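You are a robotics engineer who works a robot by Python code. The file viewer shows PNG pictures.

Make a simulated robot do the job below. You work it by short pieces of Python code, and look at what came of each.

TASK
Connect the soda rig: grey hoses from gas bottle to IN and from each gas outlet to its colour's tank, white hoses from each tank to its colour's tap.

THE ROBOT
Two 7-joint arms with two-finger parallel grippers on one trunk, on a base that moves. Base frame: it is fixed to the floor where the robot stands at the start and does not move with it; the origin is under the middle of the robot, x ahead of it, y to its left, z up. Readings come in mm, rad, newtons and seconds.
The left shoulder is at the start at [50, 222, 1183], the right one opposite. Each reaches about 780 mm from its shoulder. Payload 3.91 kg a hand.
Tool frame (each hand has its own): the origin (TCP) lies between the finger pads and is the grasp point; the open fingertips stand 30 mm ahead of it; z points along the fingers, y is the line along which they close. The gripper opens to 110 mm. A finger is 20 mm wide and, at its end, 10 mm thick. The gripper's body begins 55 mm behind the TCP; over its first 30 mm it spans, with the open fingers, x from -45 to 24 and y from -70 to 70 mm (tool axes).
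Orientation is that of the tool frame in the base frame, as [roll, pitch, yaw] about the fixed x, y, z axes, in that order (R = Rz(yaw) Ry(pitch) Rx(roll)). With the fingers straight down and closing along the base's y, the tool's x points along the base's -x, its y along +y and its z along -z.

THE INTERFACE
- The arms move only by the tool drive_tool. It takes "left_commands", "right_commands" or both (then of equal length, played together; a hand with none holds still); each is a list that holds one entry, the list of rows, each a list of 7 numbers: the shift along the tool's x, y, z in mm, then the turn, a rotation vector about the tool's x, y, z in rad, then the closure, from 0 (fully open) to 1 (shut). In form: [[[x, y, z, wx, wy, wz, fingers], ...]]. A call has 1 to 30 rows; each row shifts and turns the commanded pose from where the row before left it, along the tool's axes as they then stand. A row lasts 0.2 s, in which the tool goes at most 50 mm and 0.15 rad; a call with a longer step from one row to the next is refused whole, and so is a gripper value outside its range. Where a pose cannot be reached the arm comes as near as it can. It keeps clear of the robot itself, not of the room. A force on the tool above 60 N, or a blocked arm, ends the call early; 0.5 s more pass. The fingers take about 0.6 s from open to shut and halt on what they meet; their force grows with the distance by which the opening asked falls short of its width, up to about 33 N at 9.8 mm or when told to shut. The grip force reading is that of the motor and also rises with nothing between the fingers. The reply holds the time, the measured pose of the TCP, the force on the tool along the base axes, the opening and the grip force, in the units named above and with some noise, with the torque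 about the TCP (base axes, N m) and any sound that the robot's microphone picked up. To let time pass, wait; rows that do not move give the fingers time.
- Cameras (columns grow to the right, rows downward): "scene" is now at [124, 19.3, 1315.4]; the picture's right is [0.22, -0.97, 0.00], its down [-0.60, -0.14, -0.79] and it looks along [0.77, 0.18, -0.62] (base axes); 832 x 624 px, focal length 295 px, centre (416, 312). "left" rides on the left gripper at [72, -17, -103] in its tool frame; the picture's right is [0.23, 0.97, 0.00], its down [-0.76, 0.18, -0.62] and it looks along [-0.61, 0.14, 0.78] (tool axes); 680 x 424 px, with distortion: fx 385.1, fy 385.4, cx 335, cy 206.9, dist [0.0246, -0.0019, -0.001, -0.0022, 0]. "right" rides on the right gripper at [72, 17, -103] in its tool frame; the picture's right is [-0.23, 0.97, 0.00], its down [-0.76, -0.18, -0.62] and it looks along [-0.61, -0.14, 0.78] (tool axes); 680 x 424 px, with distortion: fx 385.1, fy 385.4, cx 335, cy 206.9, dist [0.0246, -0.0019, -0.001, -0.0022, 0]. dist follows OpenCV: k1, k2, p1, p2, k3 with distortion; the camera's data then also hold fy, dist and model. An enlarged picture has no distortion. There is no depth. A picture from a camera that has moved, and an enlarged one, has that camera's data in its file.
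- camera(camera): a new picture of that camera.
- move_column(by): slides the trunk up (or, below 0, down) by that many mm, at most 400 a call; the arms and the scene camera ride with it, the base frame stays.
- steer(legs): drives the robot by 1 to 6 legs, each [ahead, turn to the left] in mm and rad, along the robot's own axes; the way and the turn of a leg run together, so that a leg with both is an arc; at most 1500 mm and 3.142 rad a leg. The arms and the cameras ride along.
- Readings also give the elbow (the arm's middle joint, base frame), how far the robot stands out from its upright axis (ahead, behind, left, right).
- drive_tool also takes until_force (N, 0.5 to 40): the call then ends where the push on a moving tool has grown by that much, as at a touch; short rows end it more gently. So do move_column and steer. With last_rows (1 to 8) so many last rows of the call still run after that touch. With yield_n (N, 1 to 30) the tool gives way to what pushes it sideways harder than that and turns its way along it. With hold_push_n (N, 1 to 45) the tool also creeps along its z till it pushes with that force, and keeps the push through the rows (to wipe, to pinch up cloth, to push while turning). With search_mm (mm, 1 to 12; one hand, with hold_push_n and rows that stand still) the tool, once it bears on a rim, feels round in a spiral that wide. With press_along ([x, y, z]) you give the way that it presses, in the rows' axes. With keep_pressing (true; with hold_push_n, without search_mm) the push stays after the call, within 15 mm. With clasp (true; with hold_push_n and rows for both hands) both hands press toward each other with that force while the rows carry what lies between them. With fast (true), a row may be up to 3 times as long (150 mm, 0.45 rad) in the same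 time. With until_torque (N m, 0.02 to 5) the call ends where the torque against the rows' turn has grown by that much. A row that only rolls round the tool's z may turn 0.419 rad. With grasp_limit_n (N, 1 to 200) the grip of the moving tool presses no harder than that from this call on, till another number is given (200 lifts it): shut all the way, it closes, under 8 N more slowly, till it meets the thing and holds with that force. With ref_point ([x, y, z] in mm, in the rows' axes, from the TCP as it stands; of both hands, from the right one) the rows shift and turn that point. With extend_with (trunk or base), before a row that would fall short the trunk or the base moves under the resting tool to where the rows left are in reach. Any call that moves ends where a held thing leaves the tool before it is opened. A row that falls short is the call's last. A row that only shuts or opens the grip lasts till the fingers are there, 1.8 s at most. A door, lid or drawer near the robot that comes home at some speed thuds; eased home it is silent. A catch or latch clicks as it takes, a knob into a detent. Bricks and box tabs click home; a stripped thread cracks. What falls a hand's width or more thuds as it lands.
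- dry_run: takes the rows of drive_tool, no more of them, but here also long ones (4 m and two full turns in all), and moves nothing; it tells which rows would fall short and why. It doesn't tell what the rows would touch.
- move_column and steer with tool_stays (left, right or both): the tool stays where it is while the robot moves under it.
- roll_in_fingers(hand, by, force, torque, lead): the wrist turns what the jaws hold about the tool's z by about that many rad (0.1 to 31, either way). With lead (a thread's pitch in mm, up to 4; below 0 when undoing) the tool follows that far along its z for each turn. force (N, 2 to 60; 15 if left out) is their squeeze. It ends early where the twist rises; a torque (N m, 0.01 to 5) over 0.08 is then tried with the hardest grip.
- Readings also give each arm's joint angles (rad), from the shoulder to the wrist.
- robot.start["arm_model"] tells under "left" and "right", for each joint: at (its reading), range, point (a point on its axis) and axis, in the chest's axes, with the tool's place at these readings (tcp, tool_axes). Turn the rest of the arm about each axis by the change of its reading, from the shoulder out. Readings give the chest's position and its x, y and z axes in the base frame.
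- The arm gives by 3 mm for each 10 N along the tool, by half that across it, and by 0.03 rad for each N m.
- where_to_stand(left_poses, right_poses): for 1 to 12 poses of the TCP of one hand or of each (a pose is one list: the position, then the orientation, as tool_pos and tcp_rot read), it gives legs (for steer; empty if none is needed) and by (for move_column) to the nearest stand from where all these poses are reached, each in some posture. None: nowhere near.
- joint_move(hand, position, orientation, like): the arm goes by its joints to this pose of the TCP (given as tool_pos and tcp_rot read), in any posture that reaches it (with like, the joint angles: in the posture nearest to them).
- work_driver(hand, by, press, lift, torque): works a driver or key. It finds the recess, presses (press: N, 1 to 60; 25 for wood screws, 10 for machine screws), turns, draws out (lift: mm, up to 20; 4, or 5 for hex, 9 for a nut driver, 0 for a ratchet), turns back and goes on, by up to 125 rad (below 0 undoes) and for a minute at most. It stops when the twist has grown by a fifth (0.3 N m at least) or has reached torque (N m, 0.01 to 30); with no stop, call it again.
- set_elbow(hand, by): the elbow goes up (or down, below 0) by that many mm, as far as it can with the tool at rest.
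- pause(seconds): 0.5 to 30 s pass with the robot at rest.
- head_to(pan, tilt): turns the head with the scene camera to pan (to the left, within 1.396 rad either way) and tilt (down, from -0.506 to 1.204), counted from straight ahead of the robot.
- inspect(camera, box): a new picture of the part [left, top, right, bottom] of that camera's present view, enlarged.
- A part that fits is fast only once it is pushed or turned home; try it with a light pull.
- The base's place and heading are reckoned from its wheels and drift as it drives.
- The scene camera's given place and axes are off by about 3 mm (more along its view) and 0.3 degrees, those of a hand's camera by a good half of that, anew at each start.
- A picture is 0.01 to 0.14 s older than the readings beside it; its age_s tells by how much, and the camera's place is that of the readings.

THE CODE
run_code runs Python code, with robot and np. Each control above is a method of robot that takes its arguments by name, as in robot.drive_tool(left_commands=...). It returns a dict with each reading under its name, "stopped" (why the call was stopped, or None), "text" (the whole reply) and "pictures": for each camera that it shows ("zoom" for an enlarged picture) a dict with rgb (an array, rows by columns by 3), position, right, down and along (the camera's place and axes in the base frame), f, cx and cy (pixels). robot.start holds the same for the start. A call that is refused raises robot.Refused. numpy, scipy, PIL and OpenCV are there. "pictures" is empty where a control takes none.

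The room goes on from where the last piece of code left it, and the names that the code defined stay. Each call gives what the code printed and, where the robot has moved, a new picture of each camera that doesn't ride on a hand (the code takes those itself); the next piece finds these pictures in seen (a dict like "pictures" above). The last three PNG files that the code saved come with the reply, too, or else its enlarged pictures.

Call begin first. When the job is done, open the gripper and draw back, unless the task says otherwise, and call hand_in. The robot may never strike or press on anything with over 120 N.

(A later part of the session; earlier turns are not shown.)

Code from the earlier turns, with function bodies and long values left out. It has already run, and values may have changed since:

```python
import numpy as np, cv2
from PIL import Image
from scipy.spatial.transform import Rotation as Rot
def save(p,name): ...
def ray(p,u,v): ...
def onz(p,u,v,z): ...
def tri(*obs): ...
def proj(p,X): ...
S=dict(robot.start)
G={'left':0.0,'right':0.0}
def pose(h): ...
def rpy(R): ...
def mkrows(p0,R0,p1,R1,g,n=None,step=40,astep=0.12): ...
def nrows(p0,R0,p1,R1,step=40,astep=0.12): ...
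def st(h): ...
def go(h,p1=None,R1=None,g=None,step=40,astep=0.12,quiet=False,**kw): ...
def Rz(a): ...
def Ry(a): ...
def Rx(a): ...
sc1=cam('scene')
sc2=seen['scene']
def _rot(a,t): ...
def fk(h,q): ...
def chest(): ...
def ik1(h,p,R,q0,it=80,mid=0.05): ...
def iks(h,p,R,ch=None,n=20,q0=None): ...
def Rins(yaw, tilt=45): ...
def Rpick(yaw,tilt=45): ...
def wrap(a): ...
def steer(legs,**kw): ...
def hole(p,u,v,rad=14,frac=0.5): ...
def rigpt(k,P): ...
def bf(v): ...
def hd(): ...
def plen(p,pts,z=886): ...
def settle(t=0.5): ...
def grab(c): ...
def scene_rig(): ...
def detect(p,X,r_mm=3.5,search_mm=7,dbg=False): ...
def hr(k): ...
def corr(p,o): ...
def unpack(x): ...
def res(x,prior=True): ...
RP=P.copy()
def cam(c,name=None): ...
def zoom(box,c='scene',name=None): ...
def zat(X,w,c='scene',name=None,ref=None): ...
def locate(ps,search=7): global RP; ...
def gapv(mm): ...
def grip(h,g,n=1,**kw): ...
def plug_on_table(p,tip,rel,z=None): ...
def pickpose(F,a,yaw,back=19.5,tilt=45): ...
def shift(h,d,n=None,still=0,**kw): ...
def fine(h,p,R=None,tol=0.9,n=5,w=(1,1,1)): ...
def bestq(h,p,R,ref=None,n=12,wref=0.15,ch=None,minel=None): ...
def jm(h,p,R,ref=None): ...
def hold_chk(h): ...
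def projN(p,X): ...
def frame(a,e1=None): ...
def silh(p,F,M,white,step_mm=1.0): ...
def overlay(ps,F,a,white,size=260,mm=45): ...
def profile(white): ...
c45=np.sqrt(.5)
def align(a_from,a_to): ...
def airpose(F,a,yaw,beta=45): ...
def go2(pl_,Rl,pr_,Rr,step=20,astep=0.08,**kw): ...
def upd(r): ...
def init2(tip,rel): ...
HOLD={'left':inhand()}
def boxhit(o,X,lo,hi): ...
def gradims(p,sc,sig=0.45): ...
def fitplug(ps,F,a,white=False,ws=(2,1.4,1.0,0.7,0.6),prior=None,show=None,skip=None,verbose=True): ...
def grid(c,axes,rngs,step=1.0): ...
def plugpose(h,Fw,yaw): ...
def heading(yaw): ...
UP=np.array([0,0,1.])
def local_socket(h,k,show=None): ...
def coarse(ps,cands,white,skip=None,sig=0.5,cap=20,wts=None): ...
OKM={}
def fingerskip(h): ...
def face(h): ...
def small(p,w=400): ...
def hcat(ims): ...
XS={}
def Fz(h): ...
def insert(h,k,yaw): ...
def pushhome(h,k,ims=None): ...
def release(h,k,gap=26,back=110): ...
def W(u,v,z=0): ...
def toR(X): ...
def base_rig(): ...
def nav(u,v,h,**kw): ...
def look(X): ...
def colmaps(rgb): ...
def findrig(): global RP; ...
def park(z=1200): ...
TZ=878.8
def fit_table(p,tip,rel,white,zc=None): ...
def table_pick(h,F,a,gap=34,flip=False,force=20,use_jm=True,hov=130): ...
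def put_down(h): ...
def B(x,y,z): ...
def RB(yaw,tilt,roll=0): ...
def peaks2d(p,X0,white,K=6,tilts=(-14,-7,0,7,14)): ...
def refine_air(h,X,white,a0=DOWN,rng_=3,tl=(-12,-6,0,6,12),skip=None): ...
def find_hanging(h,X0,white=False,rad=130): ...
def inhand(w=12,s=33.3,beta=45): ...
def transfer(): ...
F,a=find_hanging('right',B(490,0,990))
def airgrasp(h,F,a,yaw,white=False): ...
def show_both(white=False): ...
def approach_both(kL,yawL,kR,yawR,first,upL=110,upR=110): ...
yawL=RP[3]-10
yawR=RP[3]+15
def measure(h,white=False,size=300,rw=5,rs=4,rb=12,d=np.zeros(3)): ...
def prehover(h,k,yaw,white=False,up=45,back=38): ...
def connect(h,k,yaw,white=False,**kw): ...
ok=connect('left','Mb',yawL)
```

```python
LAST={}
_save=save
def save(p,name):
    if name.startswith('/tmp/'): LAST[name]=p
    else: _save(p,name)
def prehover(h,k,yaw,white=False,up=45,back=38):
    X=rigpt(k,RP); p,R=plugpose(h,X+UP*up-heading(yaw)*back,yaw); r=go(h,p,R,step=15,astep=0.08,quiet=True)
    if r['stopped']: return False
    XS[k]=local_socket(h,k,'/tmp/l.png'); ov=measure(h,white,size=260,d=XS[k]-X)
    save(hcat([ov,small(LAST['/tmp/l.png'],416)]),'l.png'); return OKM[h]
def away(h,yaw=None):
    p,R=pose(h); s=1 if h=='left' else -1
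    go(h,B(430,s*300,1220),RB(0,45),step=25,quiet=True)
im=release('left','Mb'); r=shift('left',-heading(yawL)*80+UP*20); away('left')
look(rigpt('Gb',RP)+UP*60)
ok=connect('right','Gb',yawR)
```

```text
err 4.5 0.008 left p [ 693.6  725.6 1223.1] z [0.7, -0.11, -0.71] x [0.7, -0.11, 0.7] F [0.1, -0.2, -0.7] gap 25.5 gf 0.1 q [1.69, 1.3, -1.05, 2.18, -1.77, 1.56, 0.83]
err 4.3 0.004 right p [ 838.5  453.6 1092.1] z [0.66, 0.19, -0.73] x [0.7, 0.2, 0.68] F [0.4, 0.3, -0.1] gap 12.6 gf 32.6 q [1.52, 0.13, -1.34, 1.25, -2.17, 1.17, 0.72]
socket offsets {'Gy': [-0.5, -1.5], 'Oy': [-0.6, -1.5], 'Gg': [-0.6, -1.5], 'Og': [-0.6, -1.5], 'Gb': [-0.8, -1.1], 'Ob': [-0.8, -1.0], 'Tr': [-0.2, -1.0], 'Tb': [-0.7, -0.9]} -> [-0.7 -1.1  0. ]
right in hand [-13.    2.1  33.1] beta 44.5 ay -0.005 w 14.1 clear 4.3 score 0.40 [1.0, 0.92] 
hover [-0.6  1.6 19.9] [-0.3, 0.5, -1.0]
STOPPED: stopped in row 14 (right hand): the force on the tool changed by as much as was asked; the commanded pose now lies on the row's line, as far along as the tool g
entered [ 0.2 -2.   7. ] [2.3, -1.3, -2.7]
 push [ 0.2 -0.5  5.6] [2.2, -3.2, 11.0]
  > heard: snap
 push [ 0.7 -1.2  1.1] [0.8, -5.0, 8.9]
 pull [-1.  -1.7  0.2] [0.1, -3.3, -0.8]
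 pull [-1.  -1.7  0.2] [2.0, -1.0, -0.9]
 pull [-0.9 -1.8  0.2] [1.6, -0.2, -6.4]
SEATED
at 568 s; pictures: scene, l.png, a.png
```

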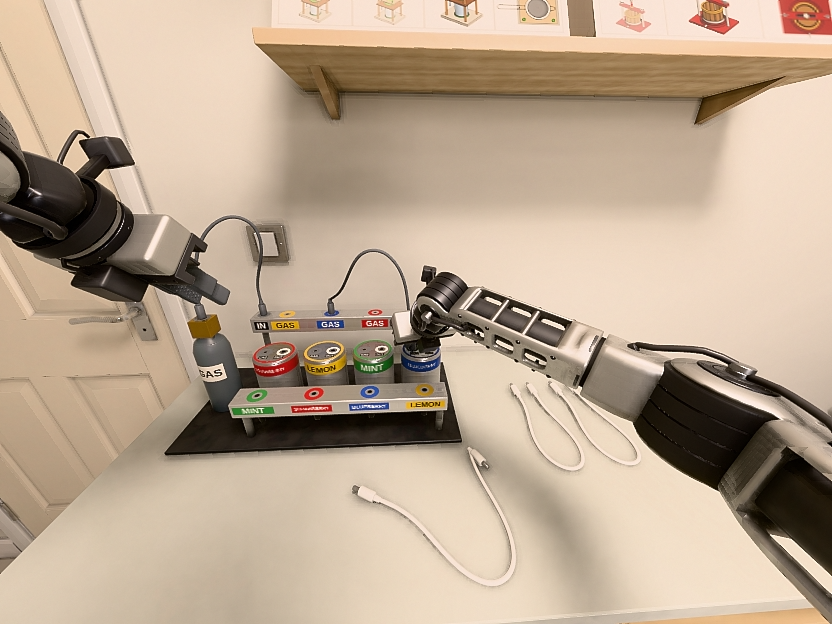

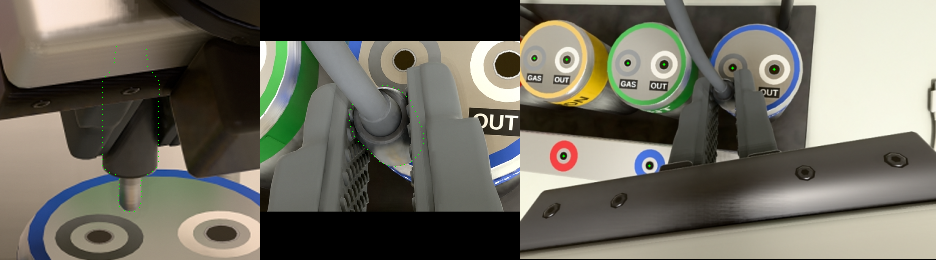

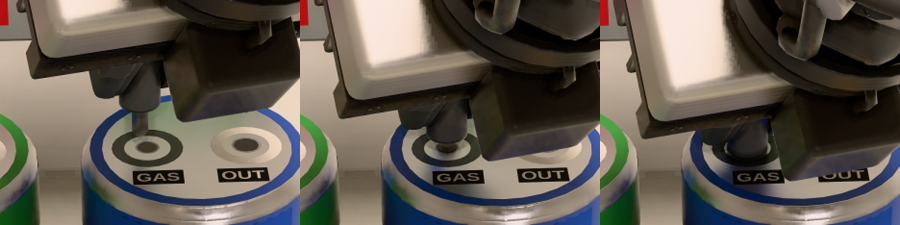

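```python
im=release('right','Gb'); r=shift('right',-heading(yawR)*80+UP*20); away('right')
i1=small(zat(W(30,20,1090),620),560); save(hcat([im,i1]),'a.png')
nav(-665,-520,5); look(W(0,-660,880))
zh=zat(W(-10,-650,885),420,name='b.png')
```

```text
base [247.0, 66.7, 0.129] chest [246.8, 66.3, 1188.4]
in rig frame [-647.5 -517.8    6.4]
at 588 s; pictures: scene, a.png, b.png
```

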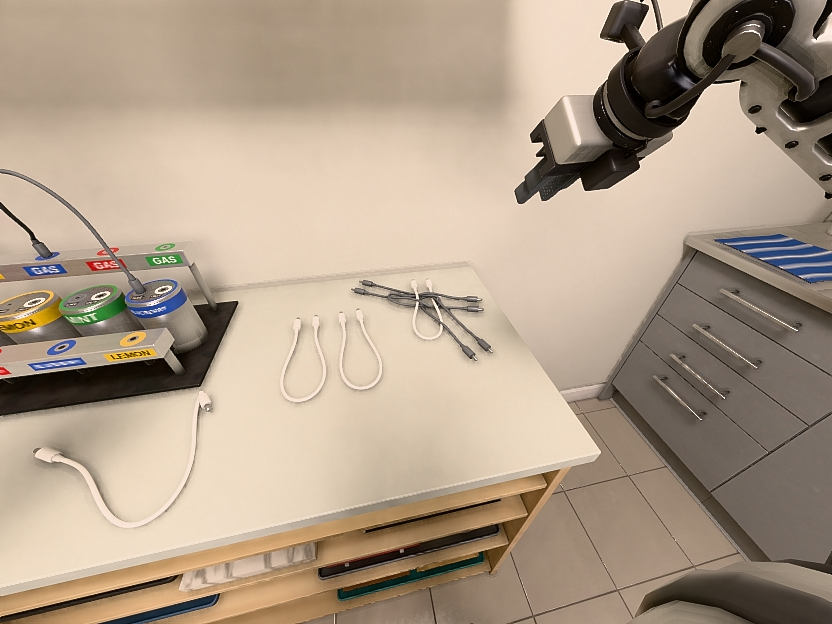

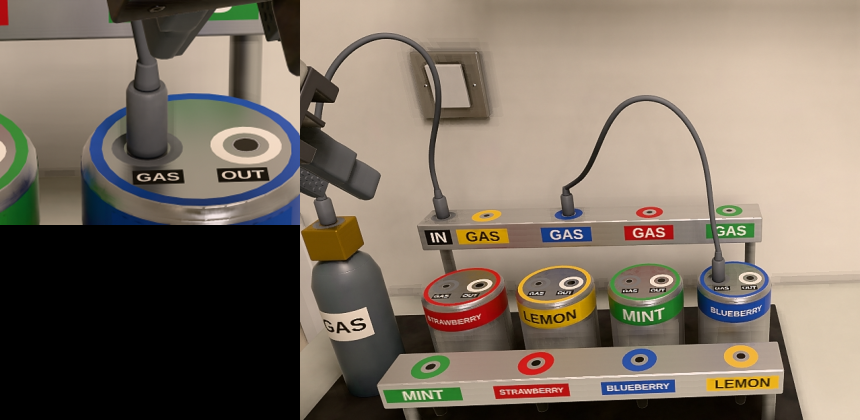

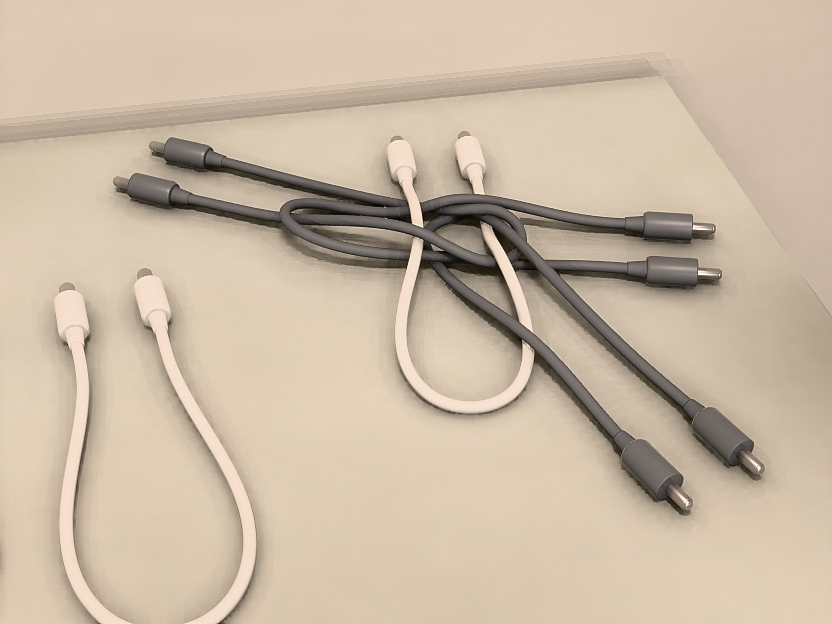

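```python
r=go('right',[840,-60,1080],Rins(0,50),g=0.0); settle()
pr=cam('right','r.png'); C=onz(zh,440,235,888); print(C)
zp=zat(C,200,'right','a.png')
```

```text
err 3.6 0.007 right p [ 839.9  -62.8 1082.3] z [0.77, 0.0, -0.64] x [0.64, 0.01, 0.77] F [0.2, -0.2, -0.8] gap 110.1 gf 0.0 q [1.36, 0.8, -1.26, 1.88, -2.46, 1.41, 1.16]
[944.3 -79.5 888. ]
at 591 s; pictures: scene, r.png, a.png
```

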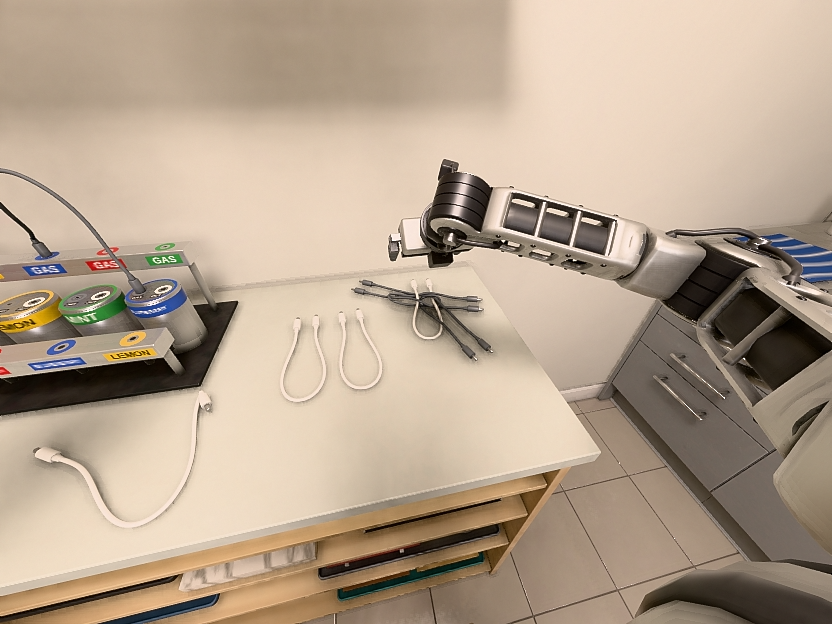

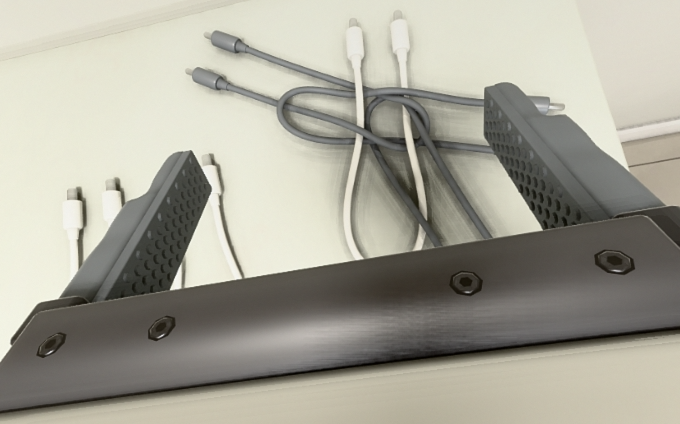

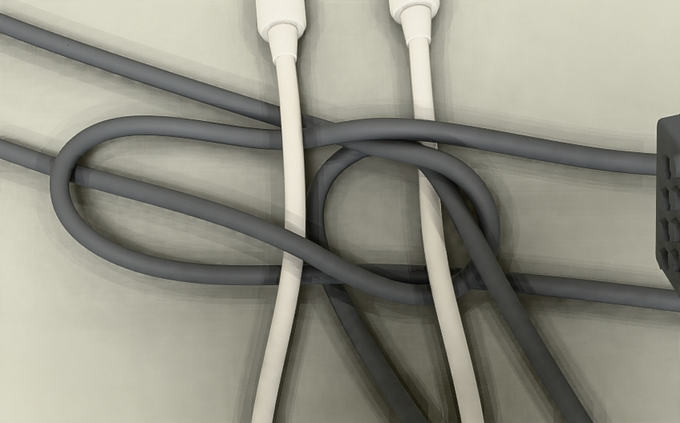

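```python
r=go('right',B(400,-330,1180),RB(0,40),g=gapv(34),quiet=True)
F1,a1,ov=fit_table(zh,(760,472),(688,405),False)
# wall shelf: front bottom edge, left corner, from two earlier stands
print('shelf corner',tri((sc1,379,101),(sc2,112,27)))
ok=table_pick('right',F1,a1); print(ok)
if ok:
    r=go('right',[820,-130,1020],Rins(170,5),step=10,astep=0.06,quiet=True)
    r=go('right',[870,-100,1100],Rins(100,30),step=10,astep=0.06)
    zat([900,-90,930],400,name='b.png')
```

```text
err 4.8 0.005 right p [ 685.7 -205.  1177.8] z [0.64, 0.08, -0.76] x [0.76, 0.09, 0.64] F [-0.8, -0.2, -0.4] gap 34.5 gf 0.0 q [1.49, 1.46, -0.93, 2.26, -1.71, 1.52, 0.78]
face [ 760.1 -175.7  886.3] yaw -161.2 len 49.3
plug F [ 759.9 -175.9  886.7] a [-0.95, -0.31, 0.029] inl [1.0]
shelf corner (array([ 774.7,  610.8, 1482.7]), [0.2, 0.2])
right p [ 773.8 -172.4 1039.5] z [-0.0, 0.0, -1.0] x [-0.95, -0.31, 0.0] F [-0.5, 0.3, -0.1] gap 34.5 gf 0.0 q [1.68, 0.94, -1.63, 1.53, 1.64, -1.61, 0.41]
STOPPED: stopped in row 9 (right hand): the force on the tool changed by as much as was asked; the commanded pose now lies on the row's line, as far along as the tool go
touch at 909.9
right p [ 771.4 -170.4  933.4] z [0.0, 0.0, -1.0] x [-0.95, -0.31, -0.0] F [0.4, -0.4, -1.0] gap 13.4 gf 19.7 q [1.48, 0.93, -1.63, 1.53, 1.52, -1.43, 0.42]
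True
err 2.3 0.006 right p [ 870.3 -101.8 1098.6] z [-0.09, 0.49, -0.87] x [-0.15, 0.86, 0.5] F [0.3, 0.5, 0.0] gap 13.4 gf 20.1 q [1.66, 0.51, -1.38, 0.62, 1.95, -1.72, 1.72]
at 617 s; pictures: scene, a.png, b.png
```

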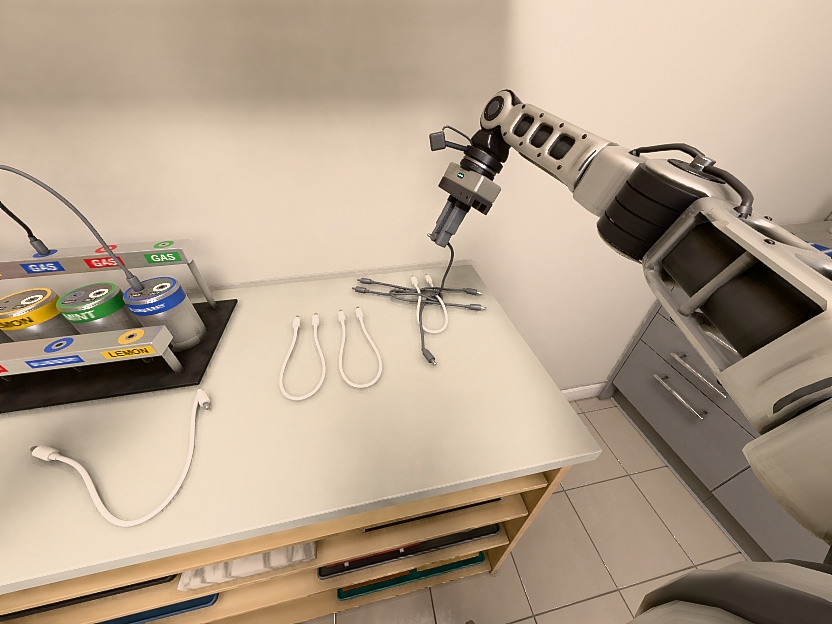

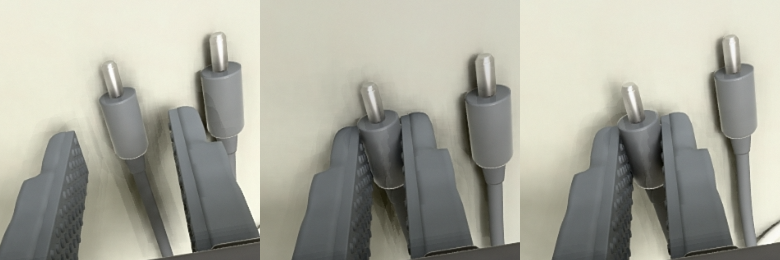

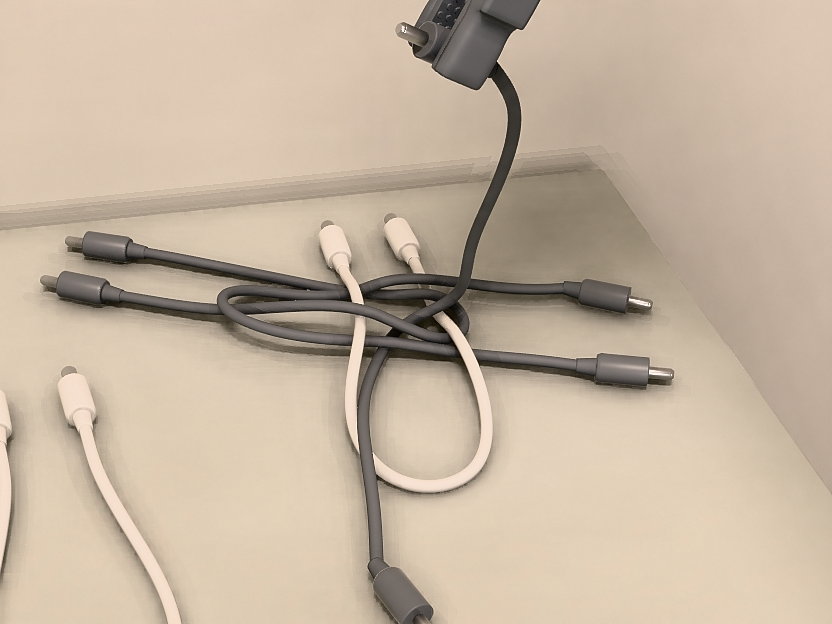

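```python
print(bestq('right',[930,-120,1260],Rins(45,70),n=1))
r=go('right',[920,-110,1180],Rins(65,55),step=8,astep=0.05); i0=zat([900,-90,950],400)
r=go('right',[920,-110,1260],Rins(45,70),step=8,astep=0.05); i1=zat([900,-90,950],400)
save(hcat([small(i0,500),small(i1,500)]),'a.png')
```

```text
{'q': array([ 1.8,  0.9, -1.5,  1.2,  2.1, -0.8,  2.6]), 'm': 0.3646163825524864, 'el': array([ 547.2, -341. , 1232.9]), 'k': 0}
err 2.4 0.007 right p [ 919.2 -108.2 1178.7] z [0.35, 0.74, -0.57] x [0.25, 0.51, 0.82] F [0.3, -0.3, -0.7] gap 13.4 gf 19.7 q [1.65, 0.72, -1.27, 0.86, 2.12, -1.24, 2.25]
err 2.2 0.006 right p [ 920.9 -111.5 1261.3] z [0.66, 0.67, -0.35] x [0.24, 0.25, 0.94] F [-0.4, 1.3, -1.1] gap 13.4 gf 19.9 q [1.72, 0.9, -1.31, 1.24, 1.95, -0.81, 2.73]
at 627 s; pictures: scene, a.png
```

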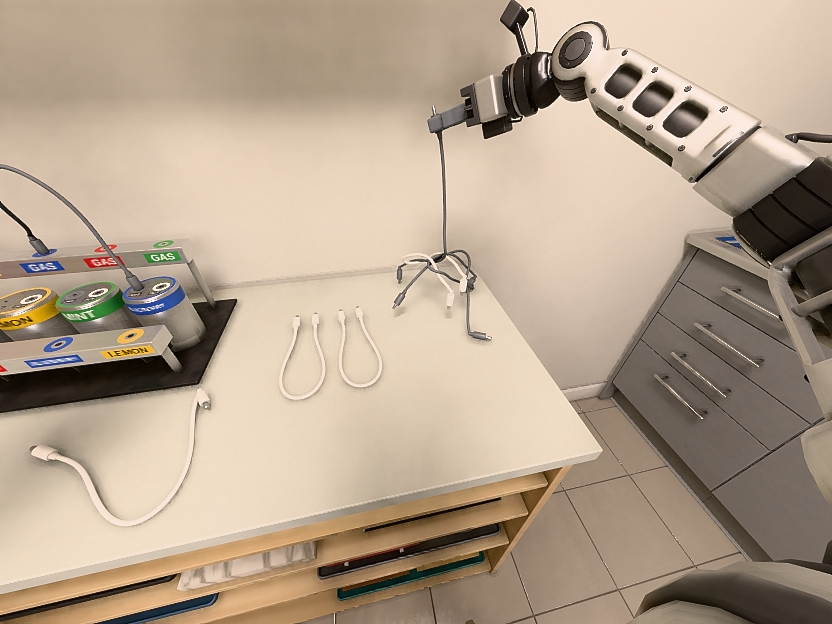

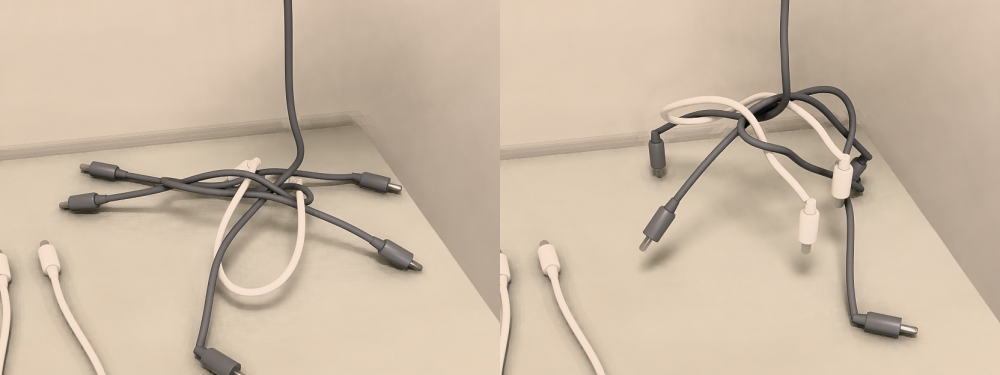

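```python
z=zat([915,-95,945],300,name='a.png'); st('right')
```

```text
right p [ 920.9 -111.5 1261.3] z [0.66, 0.67, -0.35] x [0.24, 0.25, 0.94] F [-0.4, 1.3, -1.1] gap 13.4 gf 19.9 q [1.72, 0.9, -1.31, 1.24, 1.95, -0.81, 2.73]
at 629 s; pictures: a.png
```

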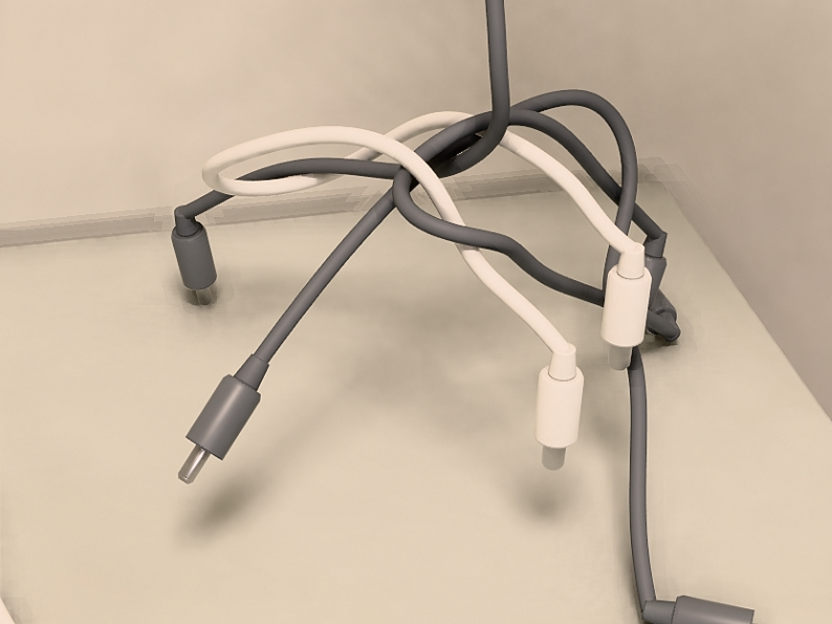

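```python
r=go('right',[800,-50,1255],Rins(55,65),step=6,astep=0.05); i0=zat([810,-50,930],400)
r=go('right',[770,-60,1150],Rins(65,55),step=6,astep=0.05); settle(); look([800,-50,890]); zh=zat([800,-50,900],450,name='b.png')
save(small(i0,500),'a.png')
```

```text
err 1.1 0.010 right p [ 800.3  -49.5 1254.1] z [0.53, 0.74, -0.42] x [0.25, 0.34, 0.91] F [0.7, 0.5, -2.0] gap 13.4 gf 19.4 q [1.78, 1.07, -1.34, 1.74, 1.88, -0.83, 3.02]
err 1.1 0.006 right p [ 770.1  -59.  1150.4] z [0.35, 0.74, -0.57] x [0.24, 0.52, 0.82] F [-0.8, 0.1, -0.2] gap 13.4 gf 19.7 q [1.62, 1.15, -1.38, 1.82, 1.99, -0.89, 2.73]
at 640 s; pictures: scene, b.png, a.png
```

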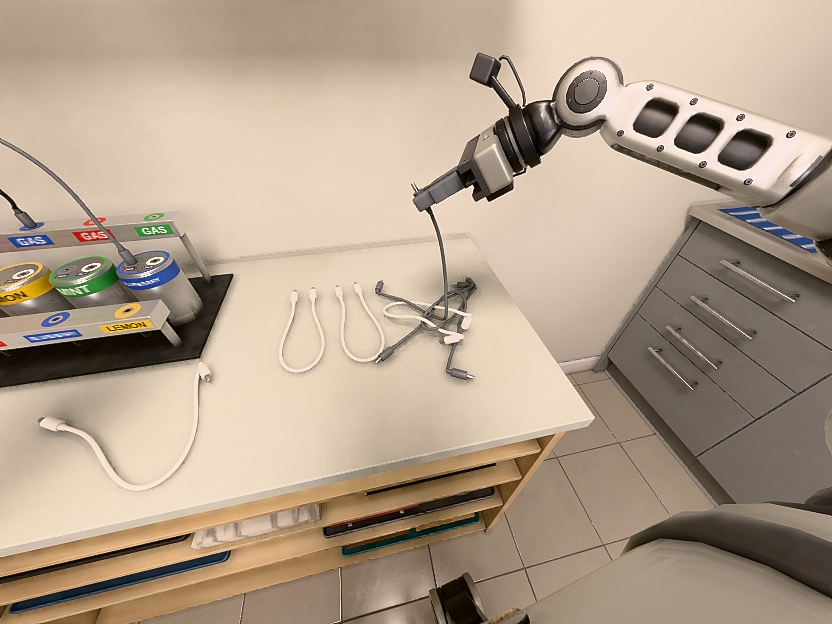

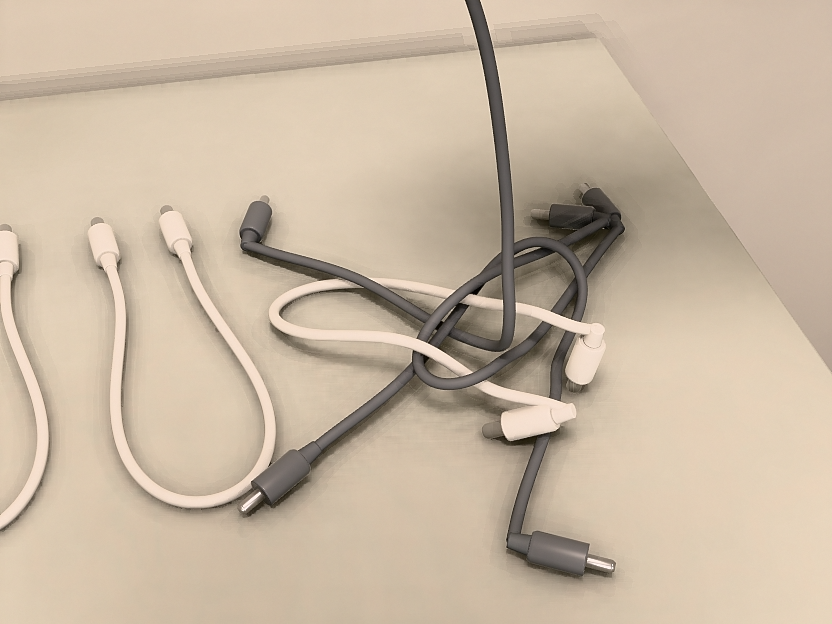

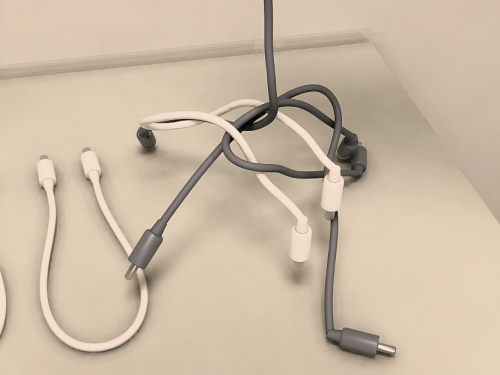

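```python
C=onz(zh,490,320,895); print(C, onz(zh,275,480,886), onz(zh,255,220,886), onz(zh,560,555,886), onz(zh,570,215,886),onz(zh,445,333,886))
zp=zat(C,190,name='a.png')
```

```text
[790.8 -89.2 895. ] [712.2  39.1 886. ] [916.1  24.9 886. ] [642.9 -81.7 886. ] [ 881.5 -166.1  886. ] [794.9 -65.4 886. ]
at 640 s; pictures: a.png
```

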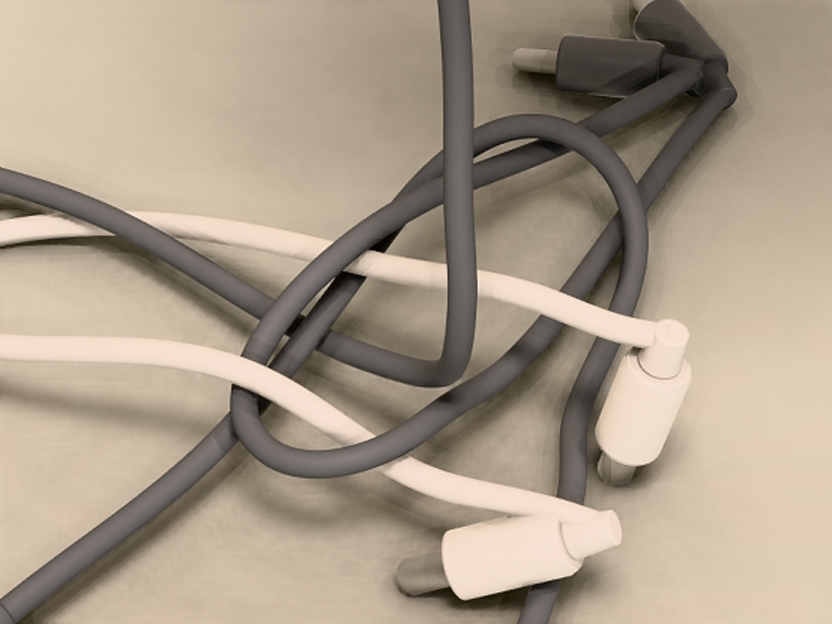

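```python
r=go('right',[720,-150,1090],Rins(130,20),step=8,astep=0.06,quiet=True)
r=go('right',[655,-270,980],Rins(225,0),step=8,astep=0.06); ims=[small(zat([780,-90,890],480),400)]
r=go('right',[615,-330,960],Rins(230,0),step=5); ims.append(small(zat([780,-90,890],480),400))
r=go('right',[585,-375,960],Rins(230,0),step=5); ims.append(small(zat([780,-90,890],480),400))
save(hcat(ims),'a.png')
```

```text
err 3.3 0.010 right p [ 719.7 -153.2 1090.6] z [-0.23, 0.26, -0.94] x [-0.61, 0.72, 0.34] F [0.2, 0.1, 0.0] gap 13.4 gf 19.5 q [1.68, 1.0, -1.44, 1.53, 1.98, -1.8, 1.63]
err 0.9 0.006 right p [ 654.9 -269.3  979.4] z [0.0, -0.0, -1.0] x [-0.71, -0.7, 0.0] F [-0.7, -0.8, 0.1] gap 13.4 gf 19.8 q [1.48, 1.46, -1.51, 2.0, 1.54, -1.55, -0.11]
err 1.7 0.007 right p [ 615.  -329.1  961.5] z [-0.0, 0.01, -1.0] x [-0.65, -0.76, -0.0] F [-0.2, 0.3, -0.6] gap 13.4 gf 20.3 q [1.42, 1.68, -1.53, 2.02, 1.54, -1.46, -0.4]
err 1.7 0.006 right p [ 585.8 -375.8  958.7] z [-0.0, -0.0, -1.0] x [-0.64, -0.77, 0.0] F [0.1, 0.0, -0.2] gap 13.4 gf 19.4 q [1.39, 1.83, -1.54, 2.01, 1.55, -1.42, -0.56]
at 658 s; pictures: scene, a.png
```

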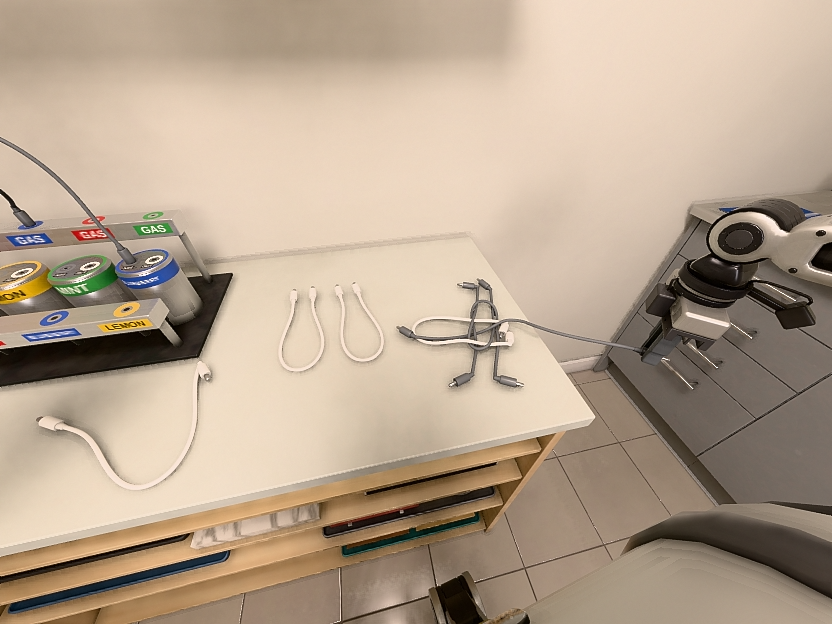

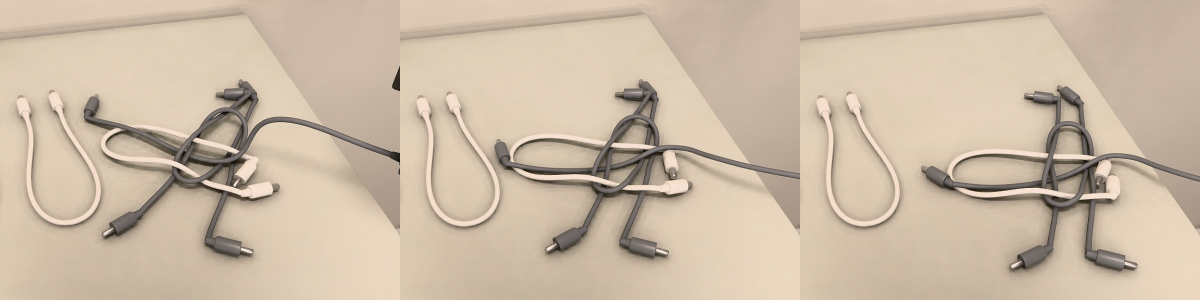

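```python
r=steer([[0,-0.62]],tool_stays='right'); st('right')
r=go('left',[690,-60,1080],Rins(-50,50),g=0.0); look([740,-130,885]); 
pl=cam('left'); sc=cam('scene'); zh=zat([740,-130,888],330,name='b.png'); save(pl,'l.png')
```

```text
base [244.1, 66.4, -0.466] chest [247.4, 68.4, 1182.2]
right p [ 596.4 -366.4  959.6] z [-0.0, -0.0, -1.0] x [-0.62, -0.78, 0.01] F [0.5, 0.4, -0.4] gap 13.4 gf 19.3 q [1.48, 0.74, -1.54, 1.48, 1.5, -1.54, -0.63]
err 3.1 0.006 left p [ 692.6  -61.6 1080.7] z [0.5, -0.58, -0.64] x [0.42, -0.49, 0.77] F [-0.7, 0.0, 0.6] gap 110.1 gf 0.1 q [1.28, 0.77, -1.2, 2.27, -2.37, 1.37, 1.03]
at 668 s; pictures: scene, b.png, l.png
```

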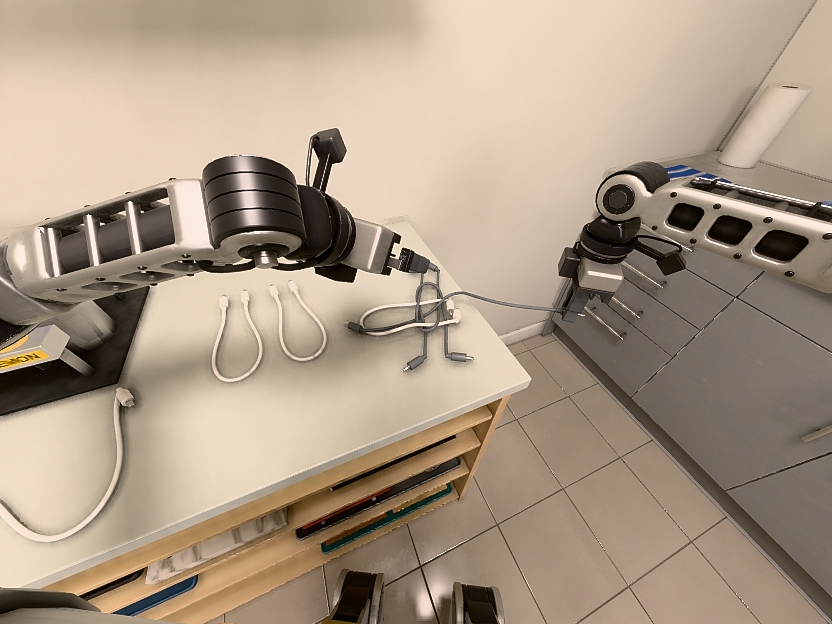

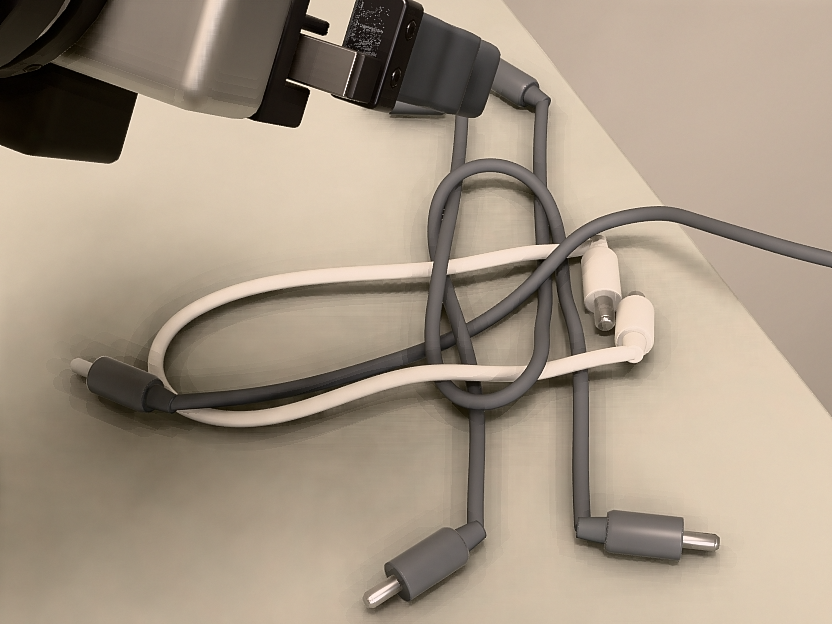

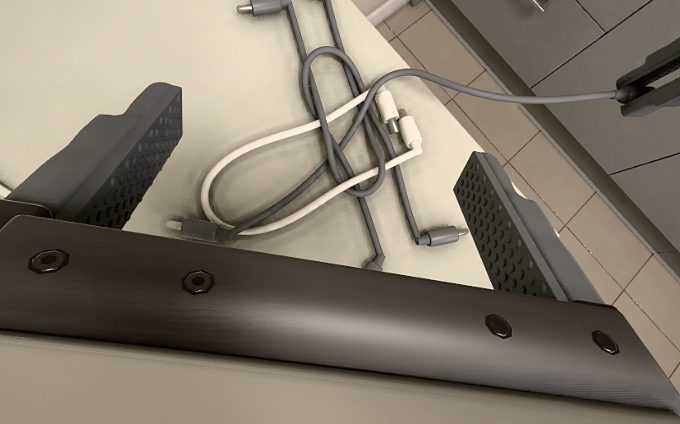

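```python
X,e=tri((zh,445,218),(pl,309,90)); print(X,e)
A_=onz(zh,458,150,884);B_=onz(zh,445,290,886); d=A_-B_; yaw=np.degrees(np.arctan2(d[1],d[0])); print(A_,B_,yaw)
Rg=Rins(yaw,0); pg=np.array([X[0],X[1],TZ+31]); print(bestq('left',pg,Rg,n=1))
r=go('left',pg+UP*90,Rg,g=gapv(32)); r=go('left',pg+UP*40,Rg,step=15,quiet=True); fine('left',pg+UP*32,Rg,tol=1.5)
pl=cam('left'); save(hcat([pl['rgb'],small(zat(X,200),500)]),'a.png')
```

```text
[ 785.9 -160.3  888.8] [0.9, 0.9]
[ 831.1 -185.9  884. ] [ 749.  -146.1  886. ] -25.864429376930318
{'q': array([ 1.3, -0. , -1.4,  0.6, -1.9,  1.5,  0.7]), 'm': 0.3727426835658037, 'el': array([ 639.1,   87.1, 1123.5]), 'k': 0}
err 1.8 0.003 left p [ 785.2 -159.   998.7] z [0.0, 0.0, -1.0] x [0.9, -0.43, -0.0] F [0.2, -0.9, -0.9] gap 32.5 gf 0.0 q [1.46, 0.0, -1.26, 0.71, -1.88, 1.69, 0.69]
err 3.2 0.004 left p [ 783.5 -160.7  951.8] z [-0.0, 0.0, -1.0] x [0.9, -0.43, -0.0] F [-0.3, -0.2, 0.2] gap 32.5 gf 0.0 q [1.39, -0.01, -1.29, 0.68, -1.9, 1.61, 0.68]
at 674 s; pictures: scene, a.png
```

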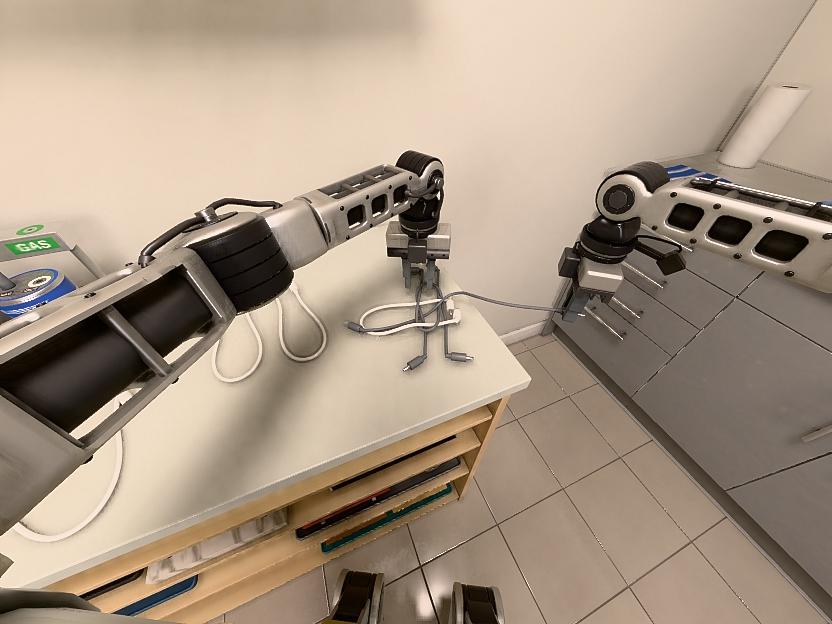

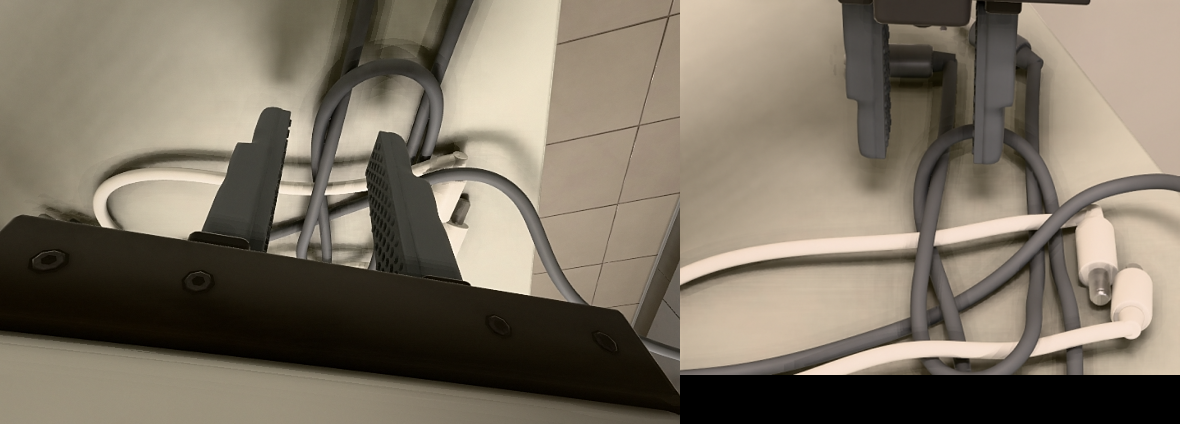

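```python
r=shift('left',[-2,1,-24],n=6,until_force=5); r=shift('left',[0,0,-10],n=10,until_force=4); st('left')
grip('left',gapv(18),3); grip('left',1.0,grasp_limit_n=12); st('left')
r=shift('left',[0,0,22],n=5); ims=[small(zat([750,-100,890],420),400)]
for i in range(2):
    r=shift('left',[-18,50,0],n=10,until_force=7); st('left'); ims.append(small(zat([750,-100,890],420),400))
    if r['stopped']: break
save(hcat(ims),'a.png')
```

```text
STOPPED: stopped in row 9 (left hand): the force on the tool changed by as much as was asked; the commanded pose now lies on the row's line, as far along as the tool got
left p [ 785.3 -160.3  910.2] z [0.0, -0.01, -1.0] x [0.9, -0.44, 0.0] F [-0.7, 0.5, 0.4] gap 32.5 gf 0.0 q [1.33, -0.02, -1.32, 0.64, -1.92, 1.52, 0.64]
left p [ 785.1 -160.8  910. ] z [0.0, -0.0, -1.0] x [0.9, -0.44, 0.0] F [0.5, 0.0, -0.5] gap 10.3 gf 14.2 q [1.33, -0.03, -1.32, 0.63, -1.92, 1.52, 0.64]
left p [ 765.4 -108.6  931.4] z [0.0, -0.01, -1.0] x [0.9, -0.44, 0.0] F [-0.1, 0.0, -0.4] gap 10.4 gf 14.5 q [1.3, 0.25, -1.3, 1.12, -1.9, 1.62, 0.84]
left p [749.  -57.3 932. ] z [0.0, -0.0, -1.0] x [0.9, -0.44, 0.0] F [-0.1, -1.0, -0.3] gap 10.4 gf 14.8 q [1.25, 0.44, -1.29, 1.42, -1.88, 1.65, 0.93]
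at 692 s; pictures: scene, a.png
```

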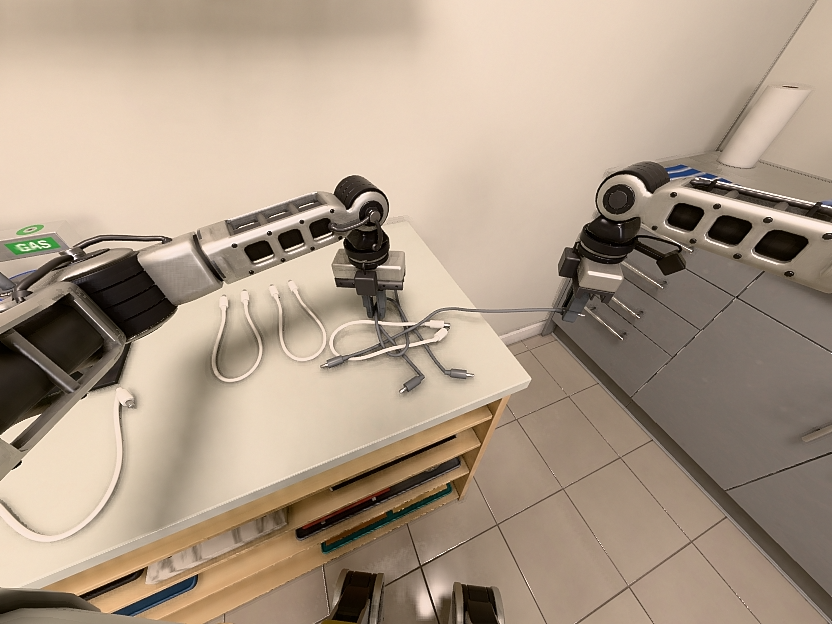

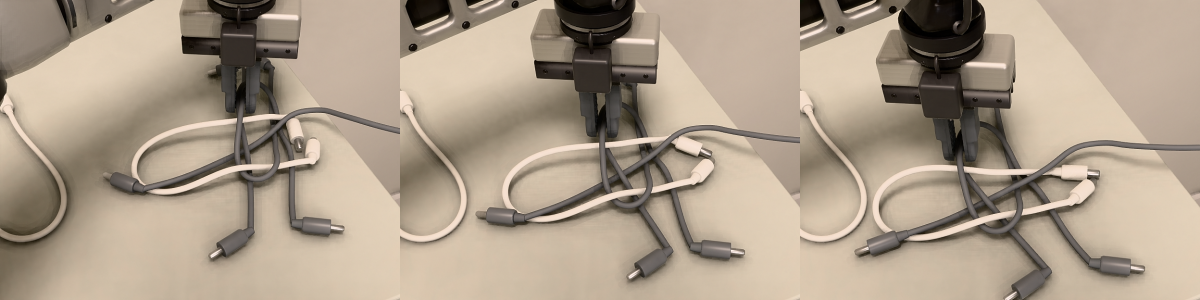

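```python
ims=[]
for i in range(3):
    r=shift('right',[-6,-50,0],n=10,until_force=6); st('right'); ims.append(small(zat([700,-70,890],360),400))
    if r['stopped']: break
save(hcat(ims),'a.png')
```

```text
right p [ 590.  -416.   959.9] z [-0.0, -0.0, -1.0] x [-0.62, -0.78, 0.01] F [0.7, -0.3, 0.2] gap 13.4 gf 19.5 q [1.47, 0.79, -1.53, 1.37, 1.5, -1.53, -0.78]
right p [ 585.5 -469.4  960.2] z [-0.0, -0.0, -1.0] x [-0.62, -0.78, 0.0] F [0.0, 0.4, 0.1] gap 13.4 gf 19.4 q [1.46, 0.8, -1.51, 1.2, 1.5, -1.53, -0.96]
right p [ 576.7 -517.6  961.5] z [-0.0, -0.0, -1.0] x [-0.62, -0.78, 0.01] F [-0.5, -0.8, 0.2] gap 13.4 gf 19.9 q [1.46, 0.78, -1.49, 1.01, 1.5, -1.53, -1.14]
at 702 s; pictures: scene, a.png
```

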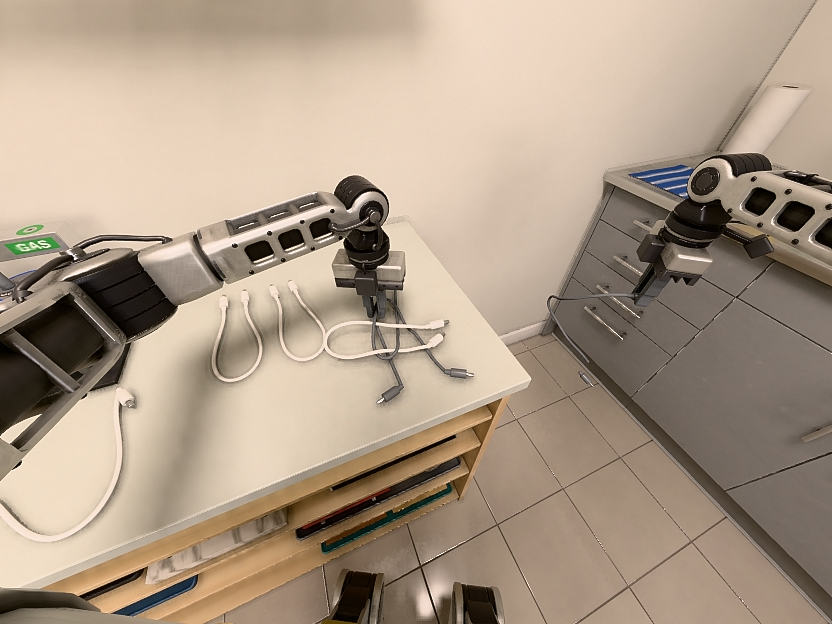

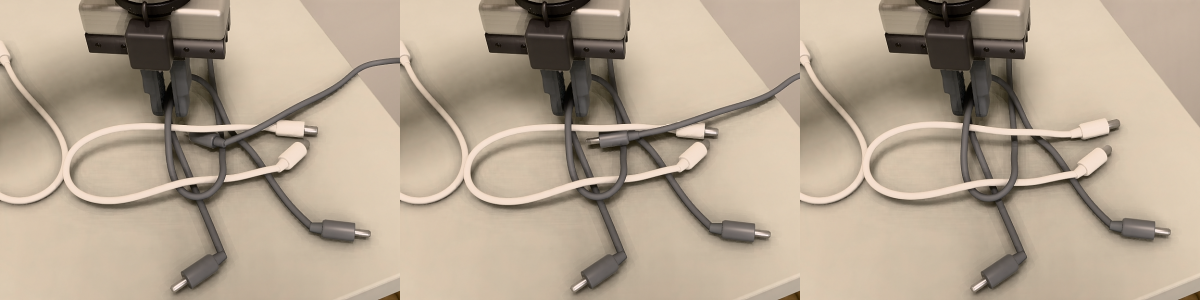

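```python
r=shift('left',[15,-25,0],n=5); r=shift('left',[0,0,-19],n=6,until_force=4)
grip('left',gapv(26),3); shift('left',[0,0,50],n=5); r=go('left',B(420,300,1150),RB(0,45),g=gapv(44),quiet=True)
def fkw(h,q):
    c,C=chest(); p,R,P,A=fk(h,q); return C@p+c,C@R
def jpath(h,q1,dry=False,step=14,astep=0.07):
    q0=np.array(S[h+'_joint angles']); ts=np.linspace(0,1,200); ps=[fkw(h,q0+(q1-q0)*t) for t in ts]
    if dry:
        for p,R in ps[::33]: print(p,np.round(R[:,2],2).tolist(),np.round(R[:,0],2).tolist())
        return
    p0,R0=pose(h); rows=[]
    for i,(p,R) in enumerate(ps[1:]):
        if np.linalg.norm(p-p0)>step or np.linalg.norm(Rot.from_matrix(R0.T@R).as_rotvec())>astep or i==len(ps)-2:
            rows+=mkrows(p0,R0,p,R,G[h],n=1); p0,R0=p,R
    for i in range(0,len(rows),30):
        r=upd(robot.drive_tool(**{h+'_commands':[rows[i:i+30]]}))
        if r['stopped'] or 'out of reach' in r['text']: break
    st(h)
s=bestq('right',B(430,-220,1380),RB(45,80),ref=[2.1,1.2,-1.5,1.9,1.7,-0.6,-2.7],n=1); print(s)
jpath('right',s['q'],dry=True)
```

```text
None
Traceback (most recent call last):
  File "code87", line 20, in <module>
    jpath('right',s['q'],dry=True)
                  ~^^^^^
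TypeError: 'NoneType' object is not subscriptable
at 714 s; pictures: scene
```

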